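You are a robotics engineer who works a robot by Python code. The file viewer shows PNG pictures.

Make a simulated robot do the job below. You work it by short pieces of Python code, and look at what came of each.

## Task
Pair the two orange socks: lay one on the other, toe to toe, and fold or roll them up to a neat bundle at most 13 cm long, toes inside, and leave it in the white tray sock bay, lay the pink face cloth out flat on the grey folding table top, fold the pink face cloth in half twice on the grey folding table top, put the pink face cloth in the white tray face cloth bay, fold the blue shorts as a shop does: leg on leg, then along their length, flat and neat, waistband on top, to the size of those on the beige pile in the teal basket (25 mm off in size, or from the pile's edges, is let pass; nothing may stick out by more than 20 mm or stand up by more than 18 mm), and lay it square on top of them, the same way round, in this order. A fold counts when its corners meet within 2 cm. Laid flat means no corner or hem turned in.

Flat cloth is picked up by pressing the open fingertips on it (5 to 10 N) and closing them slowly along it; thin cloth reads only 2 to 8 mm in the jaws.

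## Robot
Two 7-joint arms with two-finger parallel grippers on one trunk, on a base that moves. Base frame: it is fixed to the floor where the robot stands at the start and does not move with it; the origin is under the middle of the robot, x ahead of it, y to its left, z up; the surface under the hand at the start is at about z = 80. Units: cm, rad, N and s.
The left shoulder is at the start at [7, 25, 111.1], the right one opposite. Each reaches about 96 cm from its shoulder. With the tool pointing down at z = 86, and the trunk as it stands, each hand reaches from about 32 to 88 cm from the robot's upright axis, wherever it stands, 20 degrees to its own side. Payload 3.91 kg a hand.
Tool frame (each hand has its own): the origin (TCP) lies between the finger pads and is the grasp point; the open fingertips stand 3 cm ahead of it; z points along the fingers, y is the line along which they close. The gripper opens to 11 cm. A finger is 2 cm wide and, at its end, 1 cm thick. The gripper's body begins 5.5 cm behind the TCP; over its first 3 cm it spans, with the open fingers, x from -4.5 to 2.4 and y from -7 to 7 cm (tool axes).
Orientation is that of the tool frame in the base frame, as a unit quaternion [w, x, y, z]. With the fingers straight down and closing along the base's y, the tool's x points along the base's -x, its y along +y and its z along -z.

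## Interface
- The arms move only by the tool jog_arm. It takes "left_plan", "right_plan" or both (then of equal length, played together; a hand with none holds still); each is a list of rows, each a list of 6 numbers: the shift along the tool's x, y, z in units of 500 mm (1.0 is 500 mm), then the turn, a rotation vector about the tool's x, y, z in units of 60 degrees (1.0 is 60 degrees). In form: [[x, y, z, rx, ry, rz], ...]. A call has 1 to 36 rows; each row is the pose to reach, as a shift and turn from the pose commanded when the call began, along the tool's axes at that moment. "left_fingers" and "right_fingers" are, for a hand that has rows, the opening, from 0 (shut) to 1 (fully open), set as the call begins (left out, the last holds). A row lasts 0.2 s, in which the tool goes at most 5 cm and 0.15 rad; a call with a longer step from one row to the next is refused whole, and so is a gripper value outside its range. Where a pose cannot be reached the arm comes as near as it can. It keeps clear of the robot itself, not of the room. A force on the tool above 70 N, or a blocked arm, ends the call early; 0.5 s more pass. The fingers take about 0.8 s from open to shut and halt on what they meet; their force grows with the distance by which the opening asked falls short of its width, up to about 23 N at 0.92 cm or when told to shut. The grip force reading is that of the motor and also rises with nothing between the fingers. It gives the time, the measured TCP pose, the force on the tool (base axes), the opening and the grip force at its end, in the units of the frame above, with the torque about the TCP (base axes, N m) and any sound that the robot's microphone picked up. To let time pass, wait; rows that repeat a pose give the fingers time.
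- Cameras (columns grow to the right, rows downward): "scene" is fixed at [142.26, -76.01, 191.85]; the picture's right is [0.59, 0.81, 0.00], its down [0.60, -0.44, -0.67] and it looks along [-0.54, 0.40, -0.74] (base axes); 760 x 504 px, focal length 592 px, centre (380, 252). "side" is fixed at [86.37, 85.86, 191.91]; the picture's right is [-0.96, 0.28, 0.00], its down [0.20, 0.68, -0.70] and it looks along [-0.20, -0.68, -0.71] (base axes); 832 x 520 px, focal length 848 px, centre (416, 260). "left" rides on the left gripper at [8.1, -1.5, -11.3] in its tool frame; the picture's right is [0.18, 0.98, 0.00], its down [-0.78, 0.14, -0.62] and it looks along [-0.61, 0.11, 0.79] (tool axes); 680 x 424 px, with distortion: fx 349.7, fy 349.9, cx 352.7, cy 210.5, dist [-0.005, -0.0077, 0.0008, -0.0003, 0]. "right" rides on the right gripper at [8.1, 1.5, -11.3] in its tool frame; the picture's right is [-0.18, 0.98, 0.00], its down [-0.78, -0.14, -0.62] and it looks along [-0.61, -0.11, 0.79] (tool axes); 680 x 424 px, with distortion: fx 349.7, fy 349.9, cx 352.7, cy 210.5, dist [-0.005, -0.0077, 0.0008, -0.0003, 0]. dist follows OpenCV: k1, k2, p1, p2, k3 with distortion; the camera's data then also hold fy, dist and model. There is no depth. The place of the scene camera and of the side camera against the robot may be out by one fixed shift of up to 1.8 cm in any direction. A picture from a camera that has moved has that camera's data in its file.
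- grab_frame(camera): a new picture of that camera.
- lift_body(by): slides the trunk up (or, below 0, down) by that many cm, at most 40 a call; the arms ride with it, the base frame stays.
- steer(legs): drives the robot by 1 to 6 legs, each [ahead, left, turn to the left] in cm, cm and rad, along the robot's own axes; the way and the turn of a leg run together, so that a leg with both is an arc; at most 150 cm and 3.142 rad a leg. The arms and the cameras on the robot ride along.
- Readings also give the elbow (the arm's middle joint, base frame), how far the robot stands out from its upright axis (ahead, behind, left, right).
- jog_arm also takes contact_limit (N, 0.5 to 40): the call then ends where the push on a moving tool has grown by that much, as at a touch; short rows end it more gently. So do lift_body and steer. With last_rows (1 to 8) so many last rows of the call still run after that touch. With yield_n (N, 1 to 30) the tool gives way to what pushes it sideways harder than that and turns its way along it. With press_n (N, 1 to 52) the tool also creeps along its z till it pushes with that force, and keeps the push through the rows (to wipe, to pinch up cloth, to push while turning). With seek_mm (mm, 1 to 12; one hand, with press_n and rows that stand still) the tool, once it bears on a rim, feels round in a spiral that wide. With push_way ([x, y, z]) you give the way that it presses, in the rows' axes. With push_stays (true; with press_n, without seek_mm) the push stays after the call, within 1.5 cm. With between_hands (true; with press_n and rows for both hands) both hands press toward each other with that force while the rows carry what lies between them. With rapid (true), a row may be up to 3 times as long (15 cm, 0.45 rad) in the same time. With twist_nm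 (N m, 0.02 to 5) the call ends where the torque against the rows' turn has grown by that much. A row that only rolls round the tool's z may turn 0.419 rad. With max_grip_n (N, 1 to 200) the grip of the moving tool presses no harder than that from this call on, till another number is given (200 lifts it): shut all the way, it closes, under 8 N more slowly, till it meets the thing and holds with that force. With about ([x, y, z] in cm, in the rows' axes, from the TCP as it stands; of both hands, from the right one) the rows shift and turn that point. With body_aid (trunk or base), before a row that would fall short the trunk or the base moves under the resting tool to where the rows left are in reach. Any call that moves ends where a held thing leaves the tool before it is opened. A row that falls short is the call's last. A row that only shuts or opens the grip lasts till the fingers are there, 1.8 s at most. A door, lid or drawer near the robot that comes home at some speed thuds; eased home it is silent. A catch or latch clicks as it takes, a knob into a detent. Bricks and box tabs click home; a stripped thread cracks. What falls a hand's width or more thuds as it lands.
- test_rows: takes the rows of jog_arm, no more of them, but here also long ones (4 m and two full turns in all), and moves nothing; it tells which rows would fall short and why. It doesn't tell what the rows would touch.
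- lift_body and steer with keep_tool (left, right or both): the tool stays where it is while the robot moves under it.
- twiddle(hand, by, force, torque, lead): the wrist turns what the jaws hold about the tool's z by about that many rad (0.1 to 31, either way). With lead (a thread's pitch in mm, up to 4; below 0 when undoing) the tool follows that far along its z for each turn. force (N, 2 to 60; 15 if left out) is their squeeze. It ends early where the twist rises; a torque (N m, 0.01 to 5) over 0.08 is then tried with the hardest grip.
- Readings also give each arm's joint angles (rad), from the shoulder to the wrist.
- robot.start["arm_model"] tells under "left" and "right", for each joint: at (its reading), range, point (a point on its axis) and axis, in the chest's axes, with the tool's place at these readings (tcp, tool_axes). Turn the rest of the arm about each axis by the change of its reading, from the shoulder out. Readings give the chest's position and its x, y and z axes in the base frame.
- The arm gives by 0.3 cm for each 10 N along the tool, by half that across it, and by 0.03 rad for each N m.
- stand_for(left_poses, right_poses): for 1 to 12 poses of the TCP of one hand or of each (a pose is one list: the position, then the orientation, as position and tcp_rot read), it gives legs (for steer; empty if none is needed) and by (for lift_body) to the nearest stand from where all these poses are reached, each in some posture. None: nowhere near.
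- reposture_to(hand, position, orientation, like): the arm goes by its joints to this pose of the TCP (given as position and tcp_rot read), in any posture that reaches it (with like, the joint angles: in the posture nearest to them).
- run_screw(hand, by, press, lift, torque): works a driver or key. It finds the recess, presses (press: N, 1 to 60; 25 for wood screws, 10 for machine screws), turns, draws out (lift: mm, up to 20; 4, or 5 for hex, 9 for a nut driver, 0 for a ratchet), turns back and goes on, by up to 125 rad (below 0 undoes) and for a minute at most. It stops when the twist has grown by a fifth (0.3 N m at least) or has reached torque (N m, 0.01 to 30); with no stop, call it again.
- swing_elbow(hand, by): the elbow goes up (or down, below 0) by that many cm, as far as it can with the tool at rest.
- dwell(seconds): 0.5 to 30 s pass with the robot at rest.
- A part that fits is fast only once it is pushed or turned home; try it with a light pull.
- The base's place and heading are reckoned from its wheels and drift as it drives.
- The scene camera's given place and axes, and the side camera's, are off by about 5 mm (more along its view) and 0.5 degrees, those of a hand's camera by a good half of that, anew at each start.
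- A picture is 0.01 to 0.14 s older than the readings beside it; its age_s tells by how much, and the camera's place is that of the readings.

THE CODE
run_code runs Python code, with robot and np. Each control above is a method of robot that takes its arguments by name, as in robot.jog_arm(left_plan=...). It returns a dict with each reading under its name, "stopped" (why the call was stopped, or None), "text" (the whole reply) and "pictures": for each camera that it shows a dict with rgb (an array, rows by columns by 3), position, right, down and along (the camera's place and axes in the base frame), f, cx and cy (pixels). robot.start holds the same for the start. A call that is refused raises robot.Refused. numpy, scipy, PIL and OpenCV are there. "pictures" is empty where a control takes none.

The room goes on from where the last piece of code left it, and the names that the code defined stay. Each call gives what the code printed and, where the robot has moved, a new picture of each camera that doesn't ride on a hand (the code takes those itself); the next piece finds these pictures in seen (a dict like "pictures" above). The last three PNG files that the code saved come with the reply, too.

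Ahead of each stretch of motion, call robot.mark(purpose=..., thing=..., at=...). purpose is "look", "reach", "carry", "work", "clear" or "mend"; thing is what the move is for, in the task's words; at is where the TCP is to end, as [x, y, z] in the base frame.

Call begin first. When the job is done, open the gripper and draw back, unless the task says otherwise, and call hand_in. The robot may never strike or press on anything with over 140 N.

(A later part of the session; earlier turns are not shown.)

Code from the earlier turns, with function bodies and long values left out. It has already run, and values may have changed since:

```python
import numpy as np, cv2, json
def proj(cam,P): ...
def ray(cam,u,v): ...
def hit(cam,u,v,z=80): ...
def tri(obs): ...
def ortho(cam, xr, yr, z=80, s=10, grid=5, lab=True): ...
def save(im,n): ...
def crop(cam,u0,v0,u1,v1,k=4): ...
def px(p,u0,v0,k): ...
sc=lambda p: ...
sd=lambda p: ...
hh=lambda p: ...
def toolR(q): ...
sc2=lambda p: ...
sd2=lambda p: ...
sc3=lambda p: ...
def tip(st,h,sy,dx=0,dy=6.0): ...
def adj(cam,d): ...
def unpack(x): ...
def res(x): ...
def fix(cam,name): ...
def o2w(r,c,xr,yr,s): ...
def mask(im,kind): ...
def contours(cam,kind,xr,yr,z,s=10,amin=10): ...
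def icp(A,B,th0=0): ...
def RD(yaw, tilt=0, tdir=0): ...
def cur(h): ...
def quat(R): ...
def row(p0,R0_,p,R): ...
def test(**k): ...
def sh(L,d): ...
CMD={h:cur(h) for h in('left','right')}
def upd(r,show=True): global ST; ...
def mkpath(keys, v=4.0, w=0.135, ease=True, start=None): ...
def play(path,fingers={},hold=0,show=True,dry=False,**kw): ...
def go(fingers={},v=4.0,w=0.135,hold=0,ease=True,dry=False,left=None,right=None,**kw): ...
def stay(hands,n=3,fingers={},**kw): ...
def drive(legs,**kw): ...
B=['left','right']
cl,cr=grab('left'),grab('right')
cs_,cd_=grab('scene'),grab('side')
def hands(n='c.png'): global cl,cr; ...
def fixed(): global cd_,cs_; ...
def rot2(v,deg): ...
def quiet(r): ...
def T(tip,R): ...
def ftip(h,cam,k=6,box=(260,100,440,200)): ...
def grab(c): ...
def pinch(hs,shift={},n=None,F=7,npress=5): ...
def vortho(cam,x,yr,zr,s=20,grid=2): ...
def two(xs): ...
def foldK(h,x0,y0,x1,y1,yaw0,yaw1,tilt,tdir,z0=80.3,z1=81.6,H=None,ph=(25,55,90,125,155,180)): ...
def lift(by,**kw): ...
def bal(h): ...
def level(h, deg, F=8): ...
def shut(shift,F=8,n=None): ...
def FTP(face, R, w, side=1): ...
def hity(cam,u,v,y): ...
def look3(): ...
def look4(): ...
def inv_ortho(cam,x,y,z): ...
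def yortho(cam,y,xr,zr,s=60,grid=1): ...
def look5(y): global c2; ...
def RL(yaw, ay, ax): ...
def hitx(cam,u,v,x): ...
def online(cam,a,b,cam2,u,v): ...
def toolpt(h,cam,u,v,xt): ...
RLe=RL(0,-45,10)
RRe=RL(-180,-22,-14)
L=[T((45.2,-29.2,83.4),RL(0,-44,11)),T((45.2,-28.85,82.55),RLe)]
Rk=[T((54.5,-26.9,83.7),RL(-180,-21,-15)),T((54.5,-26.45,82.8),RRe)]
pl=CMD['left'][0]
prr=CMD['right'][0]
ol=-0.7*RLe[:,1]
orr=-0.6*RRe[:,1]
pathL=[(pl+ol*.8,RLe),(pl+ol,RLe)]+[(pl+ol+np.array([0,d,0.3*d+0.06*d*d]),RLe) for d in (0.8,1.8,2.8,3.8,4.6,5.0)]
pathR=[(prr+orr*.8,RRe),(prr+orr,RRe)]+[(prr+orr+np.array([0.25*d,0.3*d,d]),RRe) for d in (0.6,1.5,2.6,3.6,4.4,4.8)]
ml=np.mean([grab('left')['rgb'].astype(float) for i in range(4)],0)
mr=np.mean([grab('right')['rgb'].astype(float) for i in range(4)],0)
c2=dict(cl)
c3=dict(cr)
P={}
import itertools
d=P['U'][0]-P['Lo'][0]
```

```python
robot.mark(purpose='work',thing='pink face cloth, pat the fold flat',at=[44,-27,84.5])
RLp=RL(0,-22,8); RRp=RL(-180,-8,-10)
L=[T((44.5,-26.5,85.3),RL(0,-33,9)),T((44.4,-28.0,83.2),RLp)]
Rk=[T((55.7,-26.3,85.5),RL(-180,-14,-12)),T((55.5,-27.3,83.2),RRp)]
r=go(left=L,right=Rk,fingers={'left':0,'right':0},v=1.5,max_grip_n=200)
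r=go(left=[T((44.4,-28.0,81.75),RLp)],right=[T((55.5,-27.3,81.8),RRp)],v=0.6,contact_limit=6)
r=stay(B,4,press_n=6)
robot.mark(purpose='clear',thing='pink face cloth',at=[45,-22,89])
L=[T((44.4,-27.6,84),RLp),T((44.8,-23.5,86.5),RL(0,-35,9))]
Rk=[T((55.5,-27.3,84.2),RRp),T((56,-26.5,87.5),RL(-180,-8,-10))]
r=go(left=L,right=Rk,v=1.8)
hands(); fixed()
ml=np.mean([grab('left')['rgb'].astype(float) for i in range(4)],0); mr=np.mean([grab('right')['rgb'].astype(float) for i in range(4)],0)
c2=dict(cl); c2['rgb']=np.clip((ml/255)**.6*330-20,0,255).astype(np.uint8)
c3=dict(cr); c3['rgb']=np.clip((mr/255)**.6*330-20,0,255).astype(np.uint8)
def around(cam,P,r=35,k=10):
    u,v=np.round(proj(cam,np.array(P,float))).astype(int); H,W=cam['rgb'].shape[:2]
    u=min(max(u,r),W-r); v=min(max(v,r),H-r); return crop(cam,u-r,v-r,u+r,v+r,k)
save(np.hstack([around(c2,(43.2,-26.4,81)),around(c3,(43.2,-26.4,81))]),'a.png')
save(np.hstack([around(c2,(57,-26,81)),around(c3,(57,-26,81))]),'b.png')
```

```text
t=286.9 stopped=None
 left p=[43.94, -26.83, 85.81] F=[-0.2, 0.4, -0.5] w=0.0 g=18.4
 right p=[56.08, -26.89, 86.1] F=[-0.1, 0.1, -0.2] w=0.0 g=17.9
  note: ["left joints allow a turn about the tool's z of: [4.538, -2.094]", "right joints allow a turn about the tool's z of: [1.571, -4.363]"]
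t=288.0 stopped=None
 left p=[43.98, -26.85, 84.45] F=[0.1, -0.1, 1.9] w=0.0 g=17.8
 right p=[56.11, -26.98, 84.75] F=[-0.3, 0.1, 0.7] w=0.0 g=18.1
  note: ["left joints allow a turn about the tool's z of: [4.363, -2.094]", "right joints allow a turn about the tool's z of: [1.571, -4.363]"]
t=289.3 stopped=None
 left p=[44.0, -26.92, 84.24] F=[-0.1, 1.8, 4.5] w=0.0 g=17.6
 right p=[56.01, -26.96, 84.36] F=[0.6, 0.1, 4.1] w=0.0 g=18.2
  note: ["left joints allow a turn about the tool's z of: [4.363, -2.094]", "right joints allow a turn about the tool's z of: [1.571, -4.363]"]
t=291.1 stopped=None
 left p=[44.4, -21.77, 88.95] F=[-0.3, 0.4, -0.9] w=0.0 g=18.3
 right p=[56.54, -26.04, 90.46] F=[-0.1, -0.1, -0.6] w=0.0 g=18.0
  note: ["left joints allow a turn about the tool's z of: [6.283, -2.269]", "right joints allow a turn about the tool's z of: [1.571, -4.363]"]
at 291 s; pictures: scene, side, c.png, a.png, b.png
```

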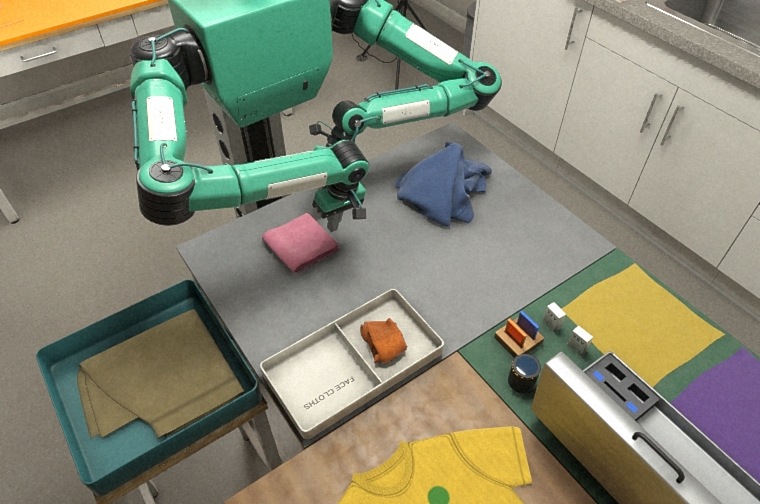

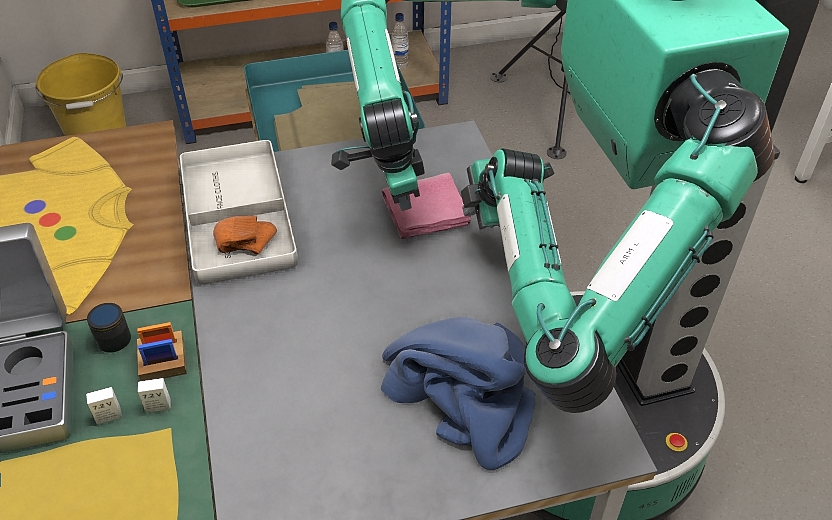

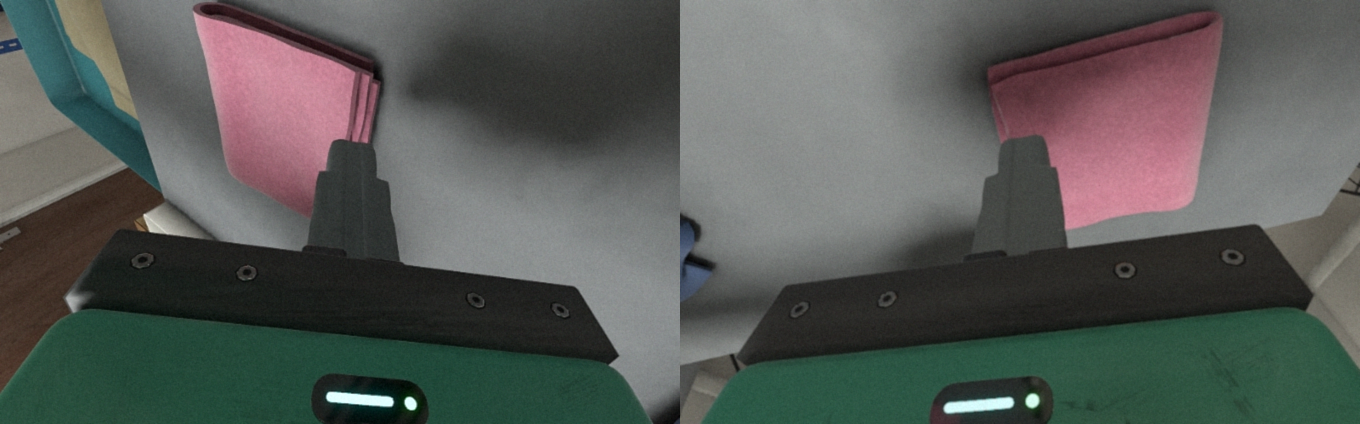

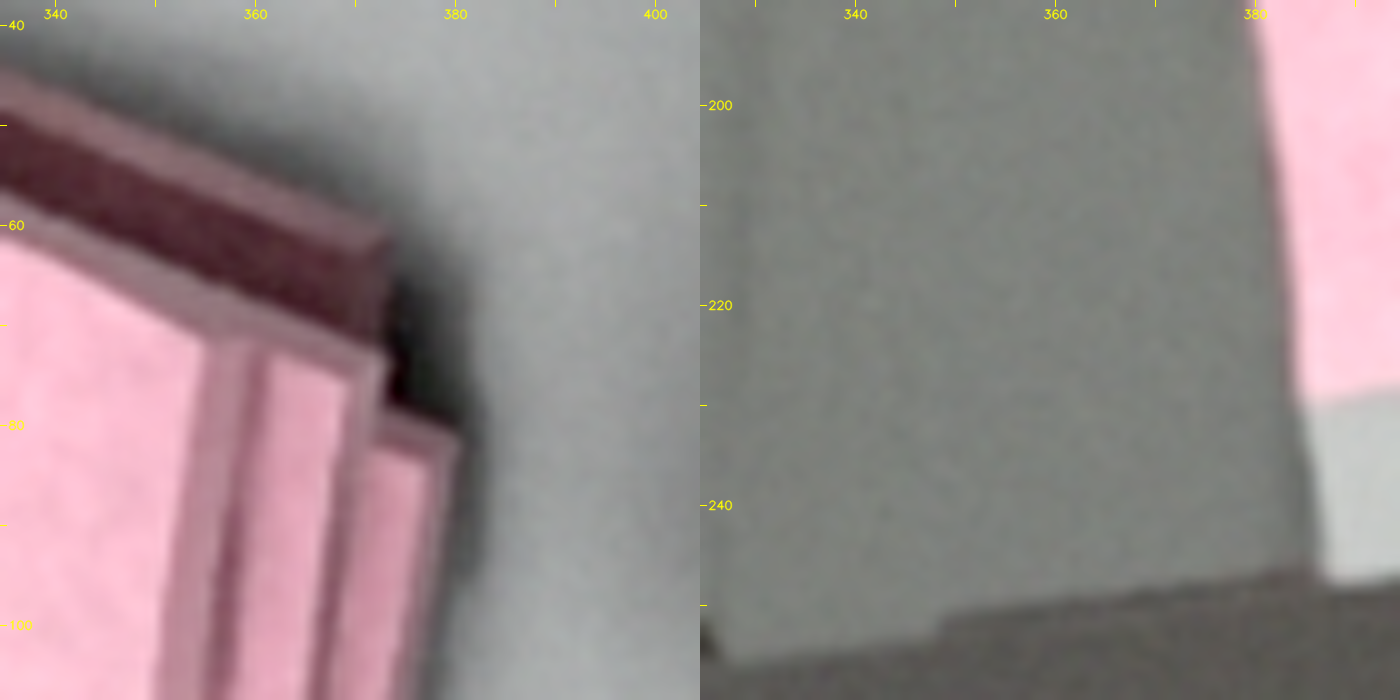

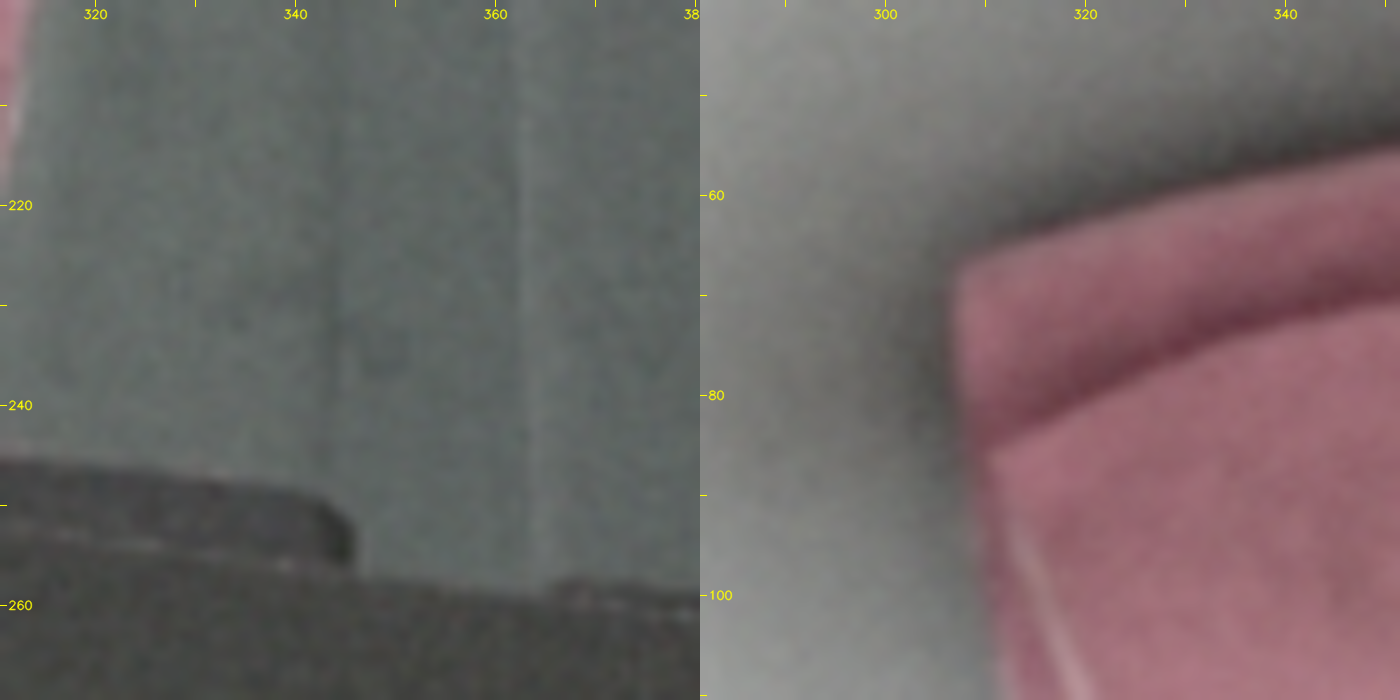

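```python
print('L4',hitx(cl,355,72,42.9).round(2),'L3',hitx(cl,369.5,75.5,43.13).round(2),'L2',hitx(cl,377.5,83.5,43.72).round(2),'L1',hitx(cl,370,62.5,42.95).round(2))
print('U',hitx(cr,311,86,56.8).round(2),'Lo',hitx(cr,307,68,57.35).round(2))
for yaw in (-180,-200):
    test(right=[T((50.3,-32.6,84),RD(yaw)),T((50.3,-32.6,81.4),RD(yaw)),T((68,-42,88),RD(yaw)),T((86,-49.4,88),RD(yaw)),T((86,-49.4,81.6),RD(yaw))])
save(np.hstack([ortho(cs_,(70,100),(-63,-20),z=80.3,s=16,grid=2),ortho(cd_,(70,100),(-63,-20),z=80.3,s=16,grid=2)]),'a.png')
save(np.hstack([ortho(cs_,(70,100),(-63,-20),z=83.2,s=16,grid=2),ortho(cd_,(70,100),(-63,-20),z=83.2,s=16,grid=2)]),'b.png')
```

```text
L4 [ 42.9  -26.64  82.22] L3 [ 43.13 -26.15  81.46] L2 [ 43.72 -25.92  80.78] L1 [ 42.95 -26.88  80.37]
U [ 56.8  -25.51  81.63] Lo [ 57.35 -25.52  80.5 ]
every row is in reach
every row is in reach
at 291 s; pictures: scene, side, a.png, b.png
```

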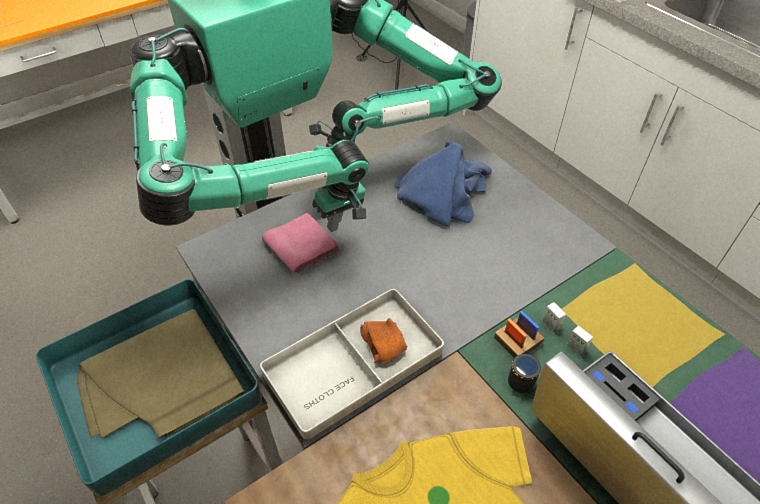

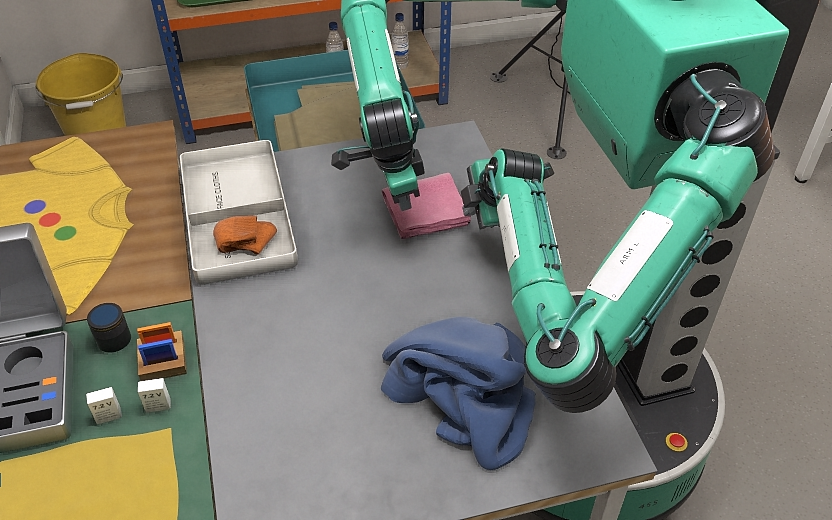

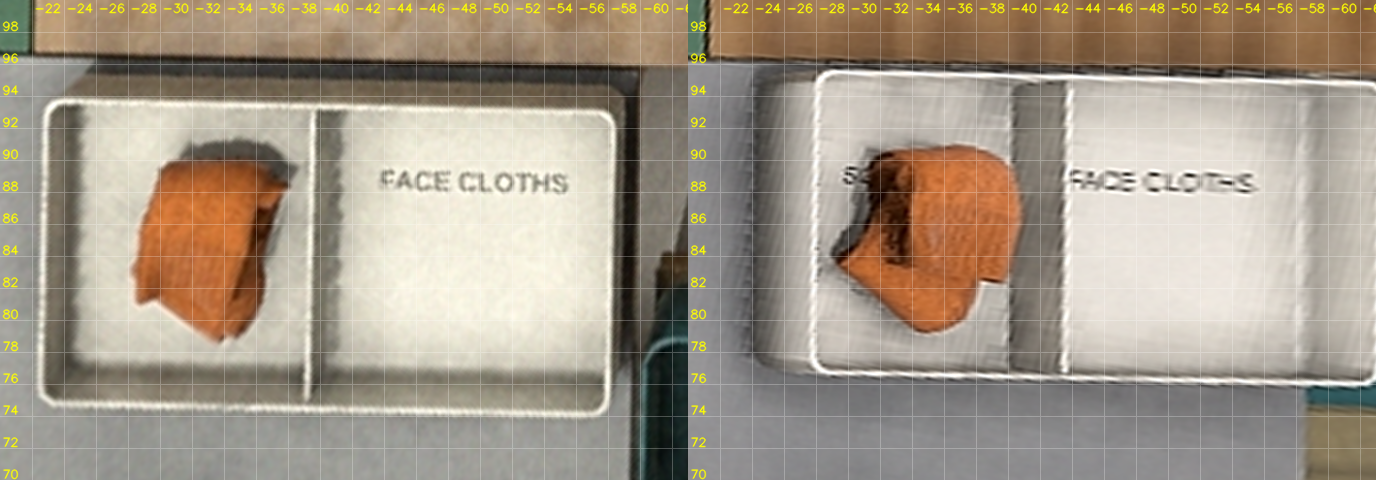

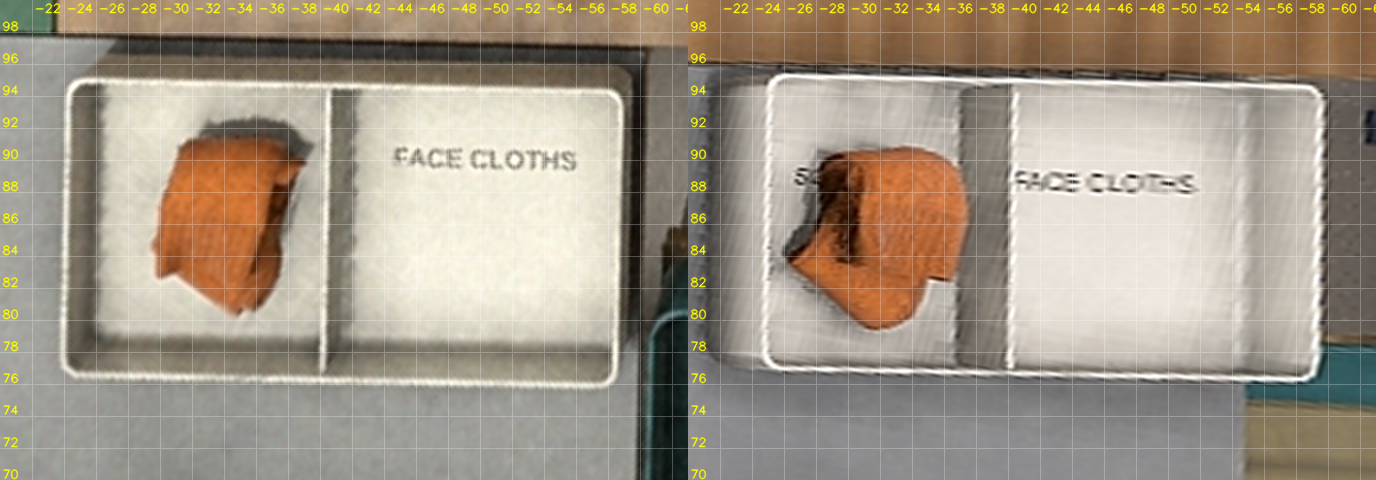

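```python
robot.mark(purpose='reach',thing='folded pink face cloth',at=[50.3,-32.5,84.4])
Rg=RD(-178)
L=[T((45,-17,90),RL(0,-33,6)),T((46,-11,93),RL(-5,-30,3)),T((46.5,-9,94),RL(-8,-30,2))]
Rk=[T((54,-29,88),RL(-179,-4,-5)),T((50.8,-32,86),Rg),T((50.4,-32.4,83.2),Rg)]
r=go(left=L,right=Rk,fingers={'right':7.6,'left':5},v=2,max_grip_n=200)
r=go(right=[T((50.4,-32.4,81.3),Rg)],v=0.6,contact_limit=5)
r=stay(['right'],4,press_n=8,push_stays=True)
print(bal('right'))
hands(); fixed()
```

```text
t=293.6 stopped=None
 left p=[46.48, -7.38, 96.62] F=[0.0, 0.4, -0.6] w=5.03 g=0.1
 right p=[50.41, -32.38, 86.25] F=[-0.4, 0.0, -0.5] w=7.62 g=0.0
  note: ["left joints allow a turn about the tool's z of: [4.189, -1.745]", "right joints allow a turn about the tool's z of: [1.571, -4.538]"]
t=295.4 stopped=stopped in row 5 (right hand): the force on the tool changed by as much as was asked; the commanded pose now lies on the row's line, as far along as the tool got
 left p=[46.48, -7.4, 96.6] F=[-0.2, 0.3, -0.7] w=5.03 g=0.0
 right p=[50.4, -32.39, 84.65] F=[0.8, -0.5, 3.3] w=7.6 g=0.1
  note: ["right joints allow a turn about the tool's z of: [1.571, -4.712]", "stopped in row 5 (right hand): the force on the tool changed by as much as was asked; the commanded pose now lies on the row's line, as far along as the tool got"]
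t=296.3 stopped=None
 left p=[46.46, -7.41, 96.62] F=[-0.4, 0.5, -0.7] w=5.03 g=0.0
 right p=[50.43, -32.39, 84.47] F=[-0.1, -1.7, 6.8] w=7.6 g=0.1
  note: ["right joints allow a turn about the tool's z of: [1.571, -4.712]"]
(array([-0.08, -0.61]), array([ 0.03, -1.  ,  0.  ]))
at 296 s; pictures: scene, side, c.png
```

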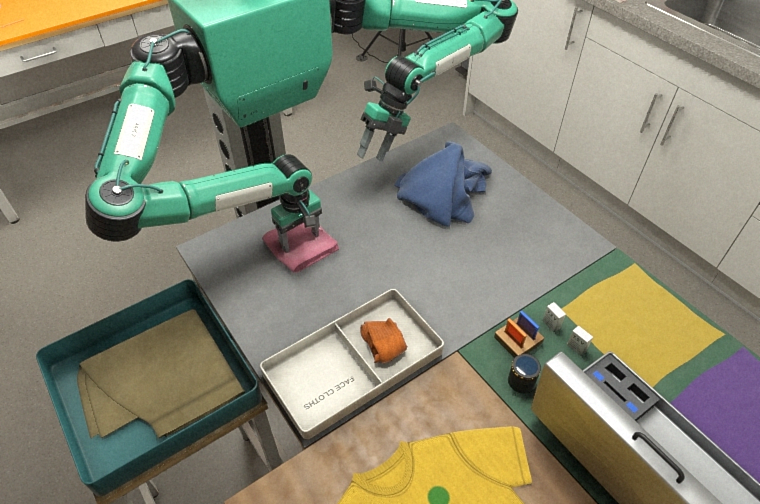

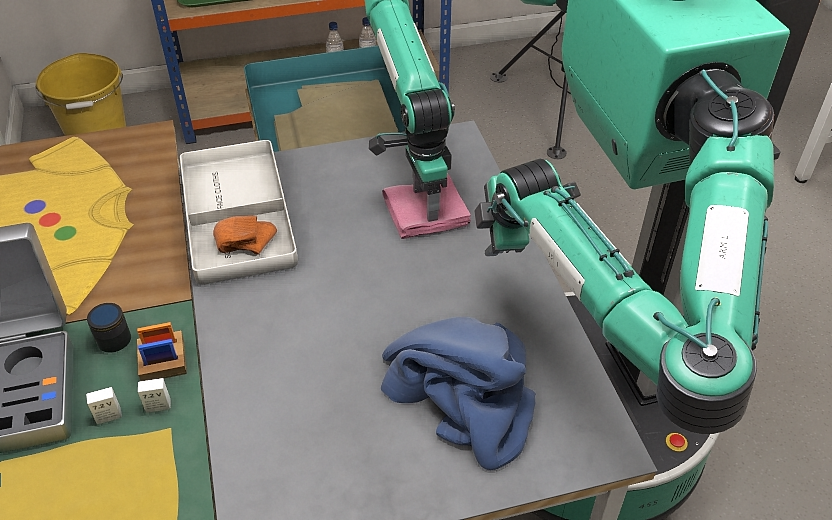

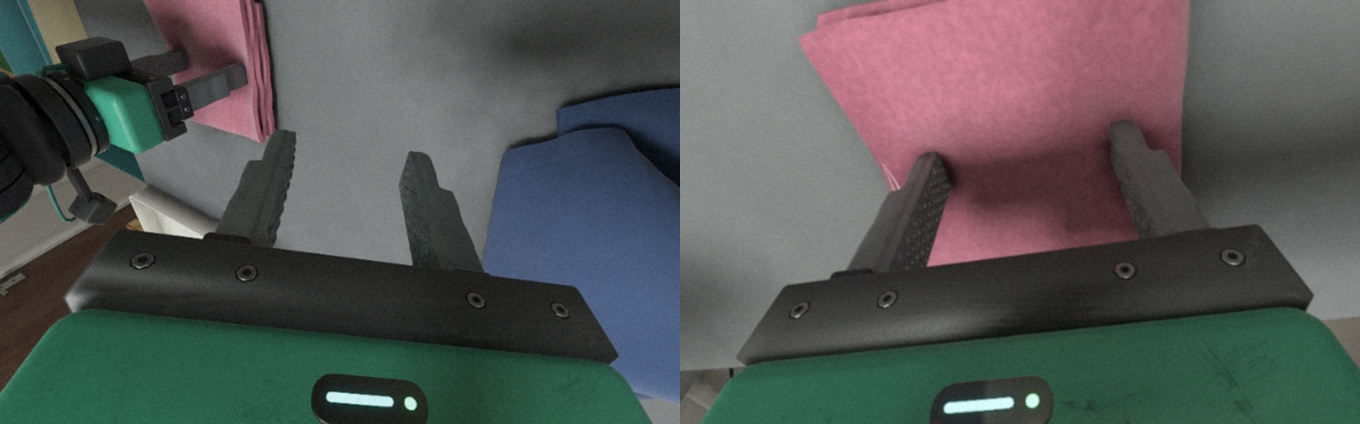

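```python
r=play({'right':[CMD['right']]*19},fingers={'right':0},press_n=6,max_grip_n=7)
hands(); fixed()
save(crop(cd_,370,165,490,255,9),'d.png'); save(crop(cs_,250,195,350,285,9),'b.png')
```

```text
t=304.5 stopped=None
 left p=[46.46, -7.39, 96.62] F=[-0.4, 0.4, -0.4] w=5.03 g=0.0
 right p=[50.47, -32.36, 84.51] F=[-0.5, 0.2, 6.3] w=2.67 g=5.6
  note: ["right joints allow a turn about the tool's z of: [1.571, -4.712]"]
at 305 s; pictures: scene, side, c.png, d.png, b.png
```

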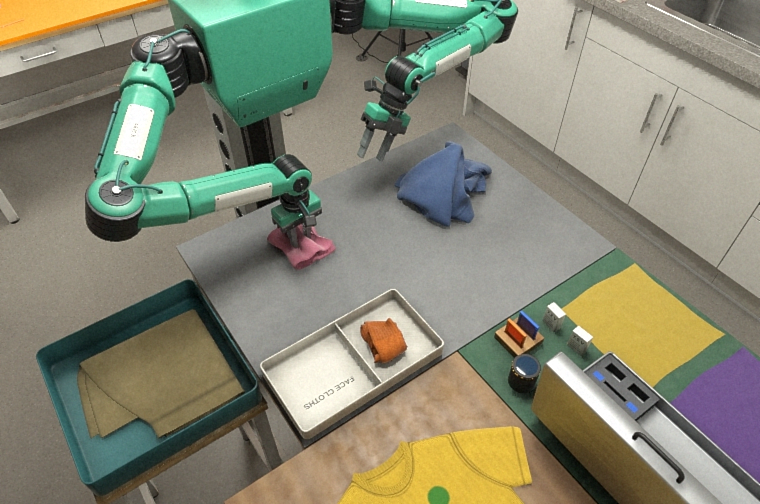

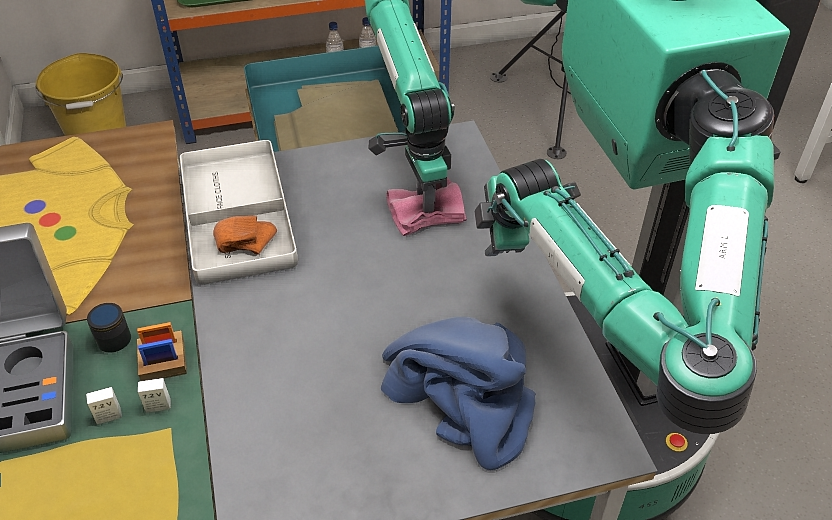

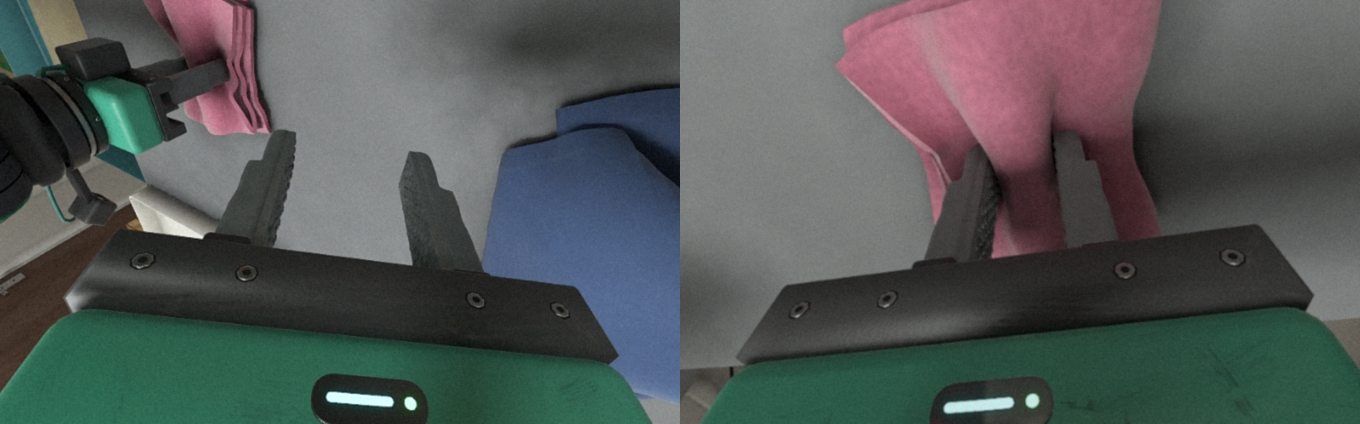

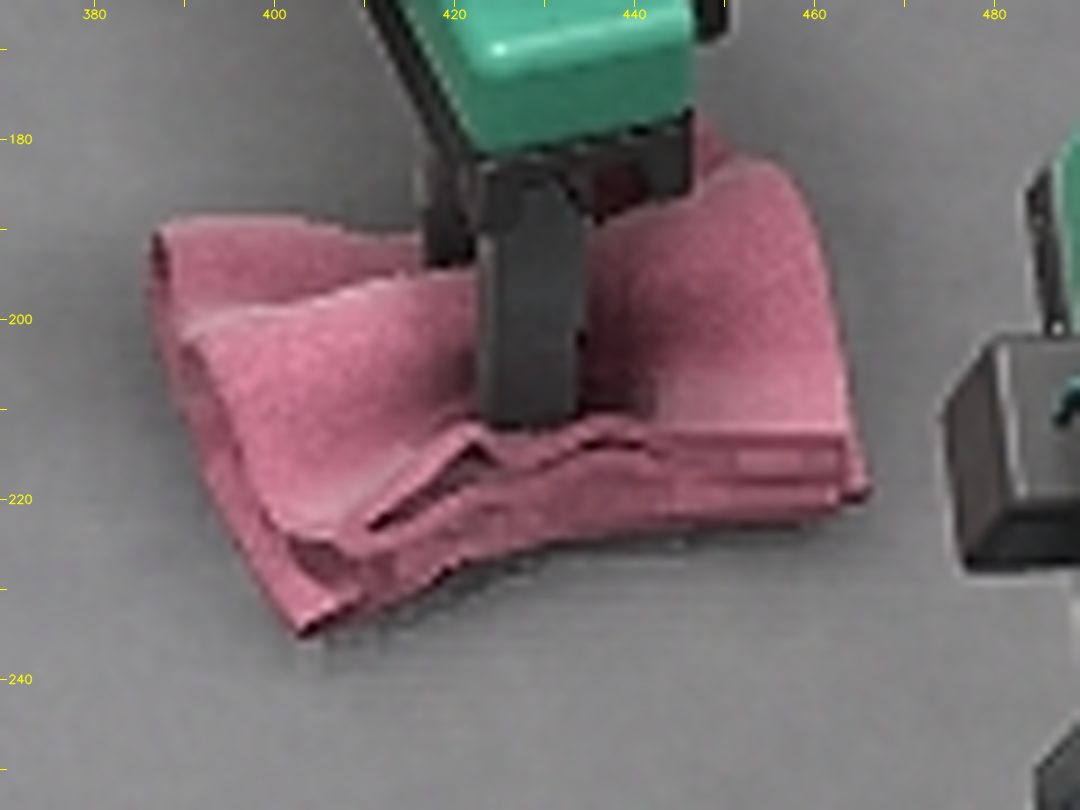

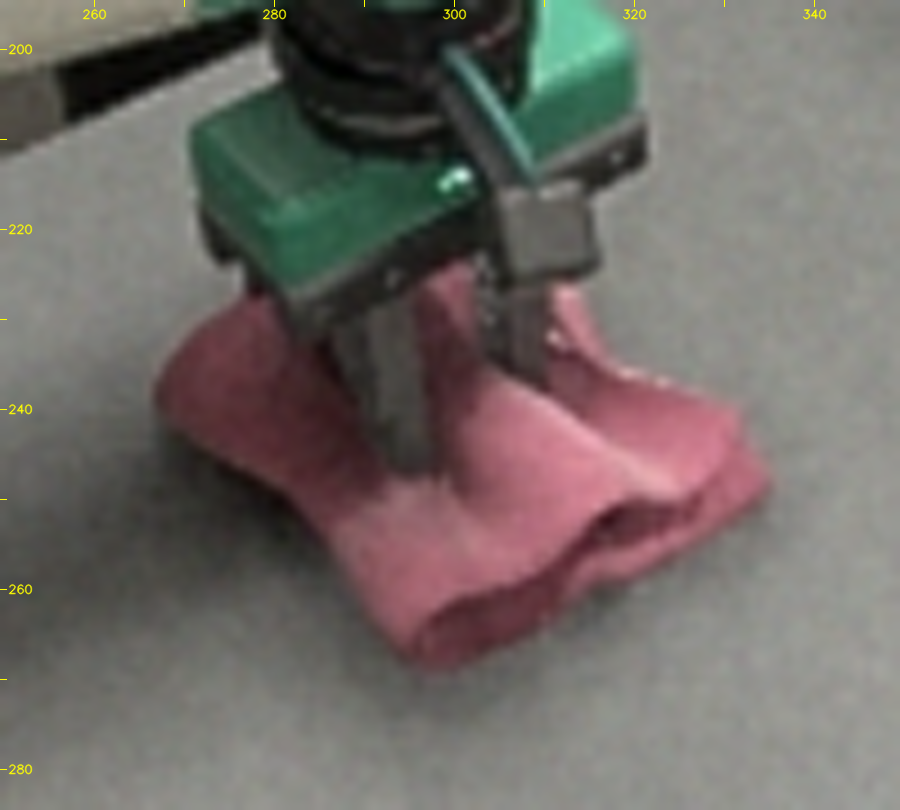

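```python
robot.mark(purpose='carry',thing='folded pink face cloth to the face cloth bay',at=[85.8,-49.0,84.8])
Rt=RD(-181)
Rk=[T((51,-32.7,85),Rg),T((58,-36.5,88.5),Rg),T((74,-45,89),RD(-180)),T((84,-48.6,88),Rt),T((85.8,-49.0,85.5),Rt)]
r=go(right=Rk,v=3,max_grip_n=12)
hands(); fixed()
save(np.hstack([ortho(cs_,(72,98),(-62,-36),z=83.2,s=22,grid=2),ortho(cd_,(72,98),(-62,-36),z=83.2,s=22,grid=2)]),'b.png')
save(ortho(cr,(72,98),(-62,-36),z=83.2,s=22,grid=2),'a.png')
```

```text
t=308.5 stopped=None
 left p=[46.47, -7.42, 96.62] F=[-0.4, 0.4, -0.3] w=5.03 g=0.0
 right p=[85.75, -48.97, 88.57] F=[0.1, 0.0, -0.4] w=2.1 g=10.7
  note: ["right joints allow a turn about the tool's z of: [2.443, -3.491]"]
at 308 s; pictures: scene, side, c.png, b.png, a.png
```

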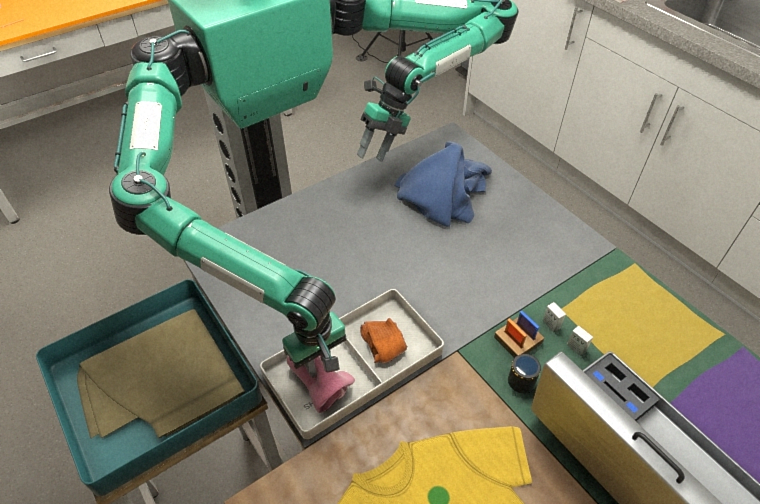

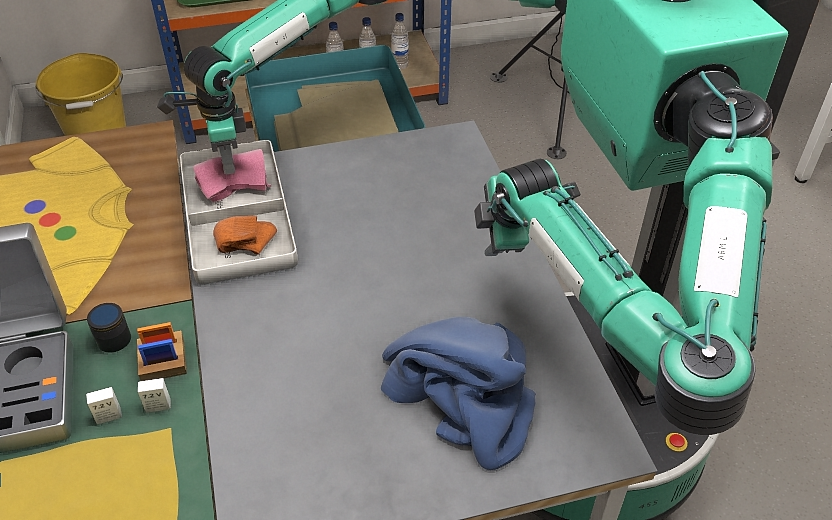

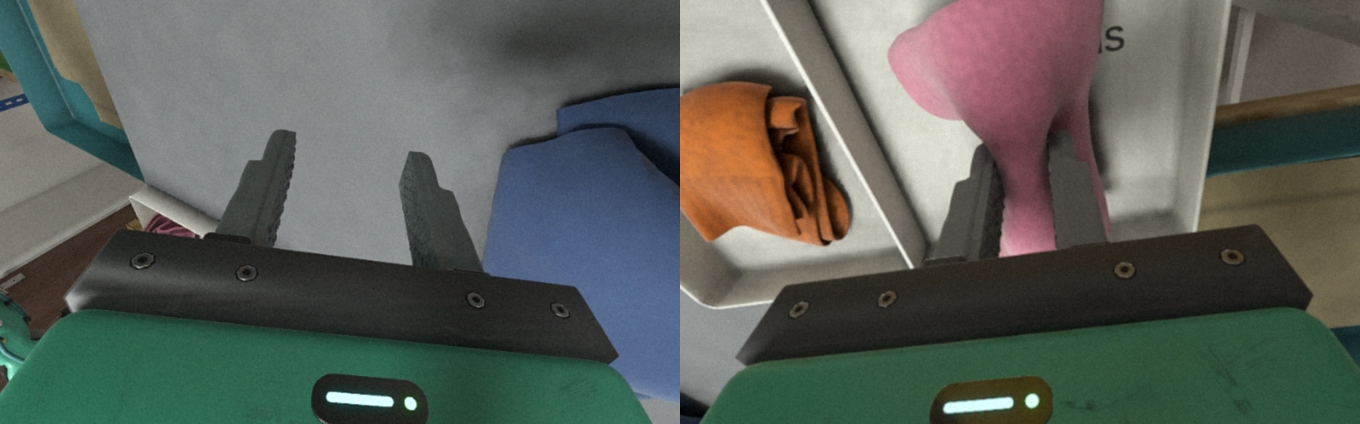

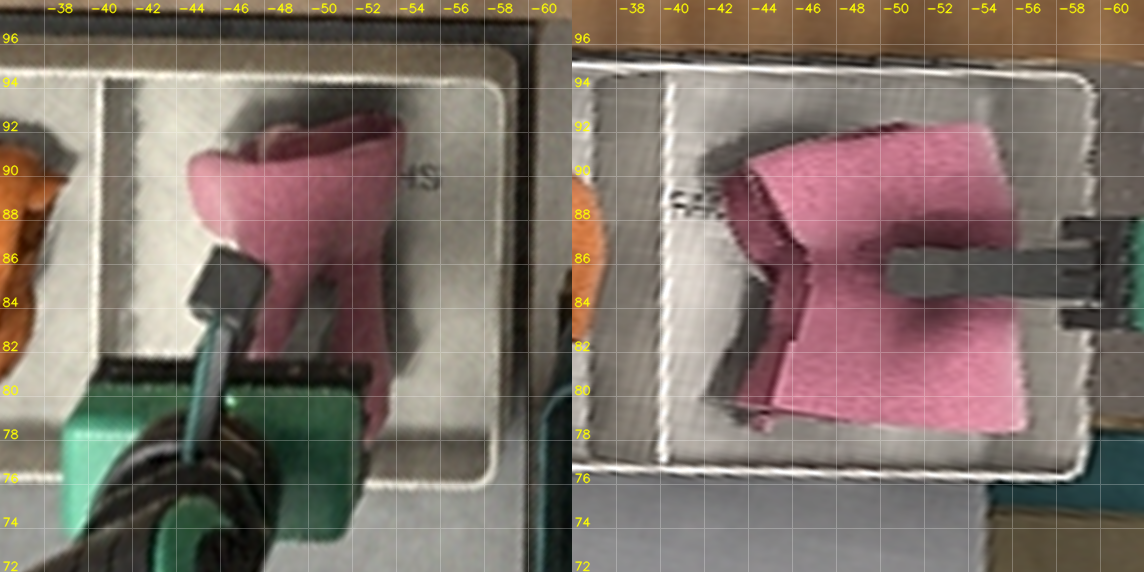

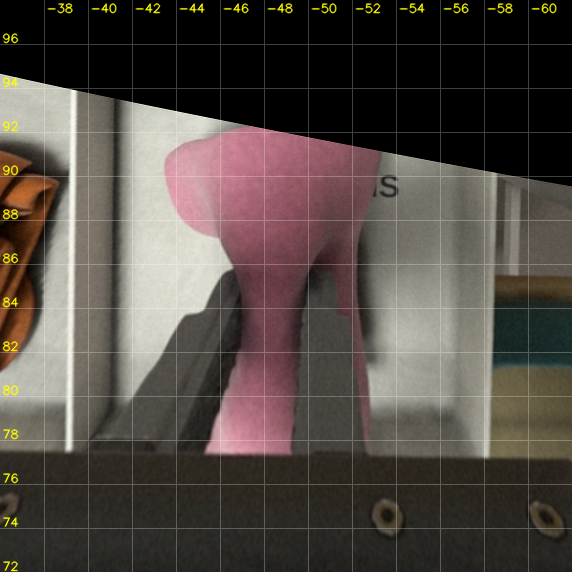

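```python
save(crop(cs_,275,335,375,425,10),'a.png'); save(crop(cd_,180,135,285,215,10),'b.png'); save(crop(cl,120,180,220,250,9),'d.png')
```

```text
at 308 s; pictures: a.png, b.png, d.png
```

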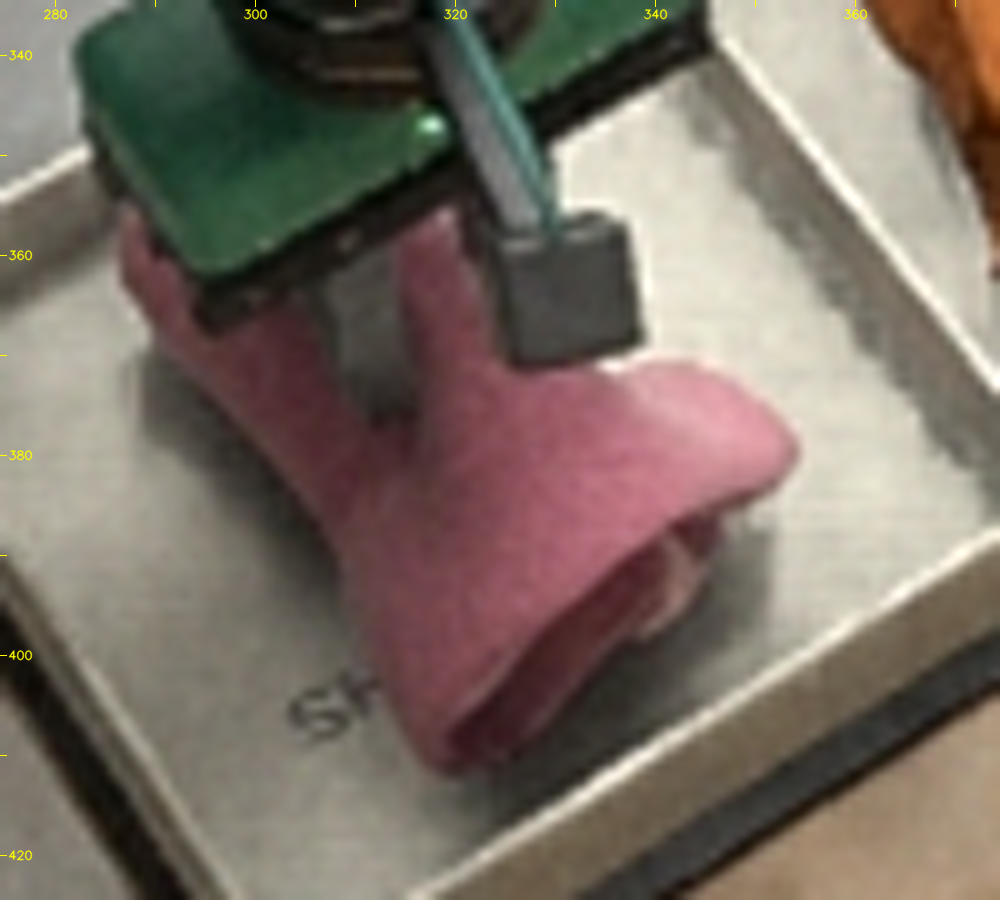

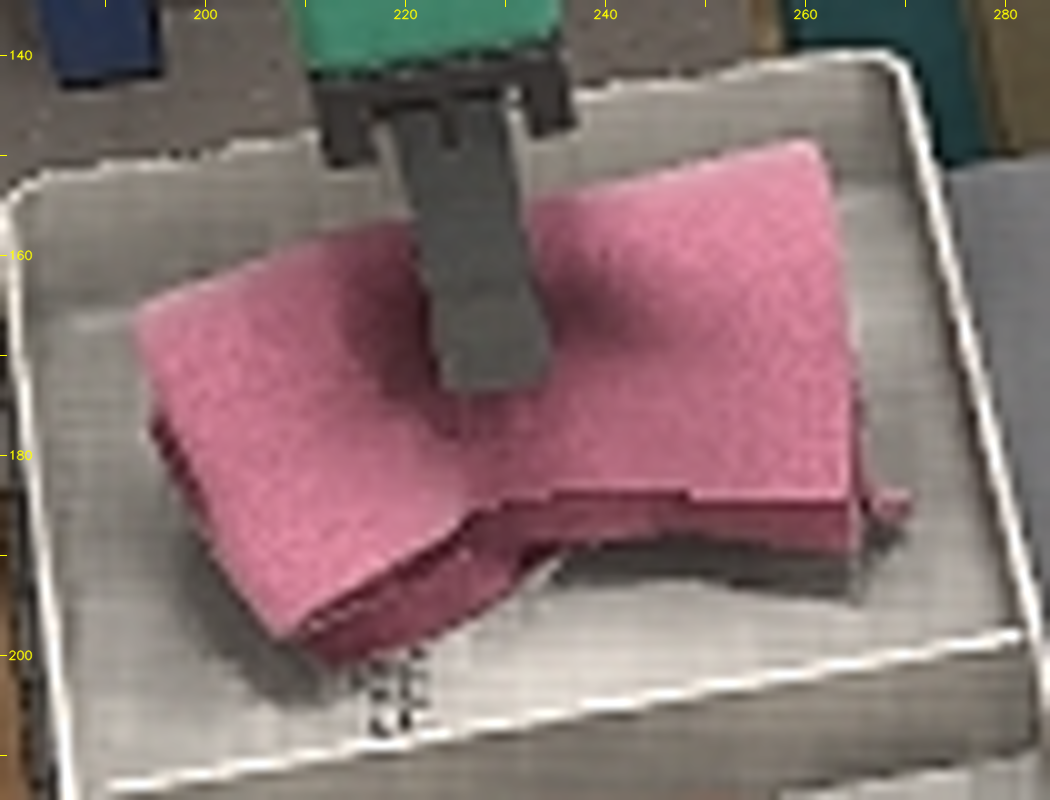

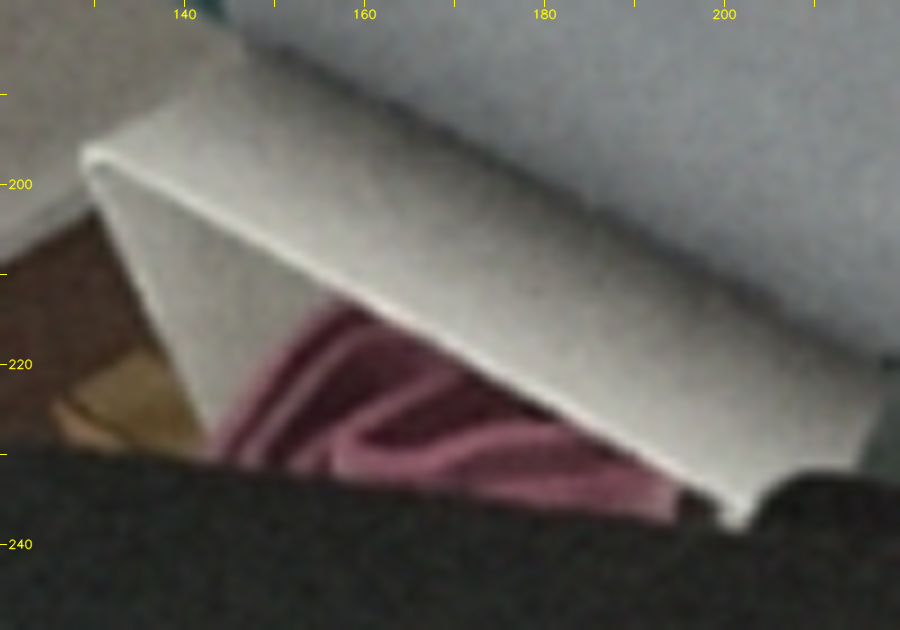

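```python
print('lower far corner',tri([(cs_,340,397),(cd_,212,201)]))
print('upper far corner',tri([(cs_,353,380),(cd_,208,198)]))
print('far apex',tri([(cs_,319,411),(cd_,195,177)]))
print('ridge far end',tri([(cs_,330,396),(cd_,193,165)]))
print('L1 near',hit(cd_,269,186,80.8),hit(cd_,269,186,81.5))
print('L4 near',hit(cd_,264,184,83),hit(cd_,264,184,84))
print('near apex',hit(cs_,287,361,82),hit(cs_,287,361,83),hit(cs_,287,361,84))
p,R=cur('right'); print(p+3*R[:,2], proj(cd_,p+3*R[:,2]+np.array([0,2.05,0])))
```

```text
lower far corner (array([ 90.11148142, -48.06933097,  78.8526732 ]), [0.07, 0.07])
upper far corner (array([ 90.48707245, -44.74834631,  82.64304694]), [0.1, 0.1])
far apex (array([ 91.98862476, -53.63525953,  81.46750175]), [0.49, 0.49])
ridge far end (array([ 92.19576435, -51.2970979 ,  85.98867102]), [0.02, 0.02])
L1 near [ 78.55403175 -47.23614644  80.8       ] [ 78.60539168 -46.38880329  81.5       ]
L4 near [ 79.56034364 -45.44300821  83.        ] [ 79.6258446  -44.22441433  84.        ]
near apex [ 78.16916419 -53.16347901  82.        ] [ 78.76468816 -53.37626492  83.        ] [ 79.36021213 -53.58905082  84.        ]
[ 85.76796317 -48.97610772  85.57006   ] [229.19627975 174.71244496]
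at 308 s; pictures: none, as the robot has not moved
```

```python
Rk=[T((85.9,-48.4,86.7),RD(-181,4,90)),T((85.9,-46.6,86.5),RD(-181,12,90)),T((85.9,-47.3,85.2),RD(-181,12,90)),T((85.9,-49.2,84.0),RD(-181,8,90)),T((85.9,-50.6,82.9),RD(-181,3,90))]
r=go(right=Rk,v=0.9)
hands(); fixed()
save(crop(cs_,265,335,375,435,9),'a.png'); save(crop(cd_,180,135,285,215,10),'b.png')
```

```text
t=311.0 stopped=None
 left p=[46.44, -7.34, 96.61] F=[-0.2, 0.3, -0.6] w=5.03 g=0.1
 right p=[85.94, -50.47, 86.34] F=[-0.9, 3.5, 6.4] w=1.95 g=11.3
  note: ["right joints allow a turn about the tool's z of: [2.618, -3.316]"]
at 311 s; pictures: scene, side, c.png, a.png, b.png
```

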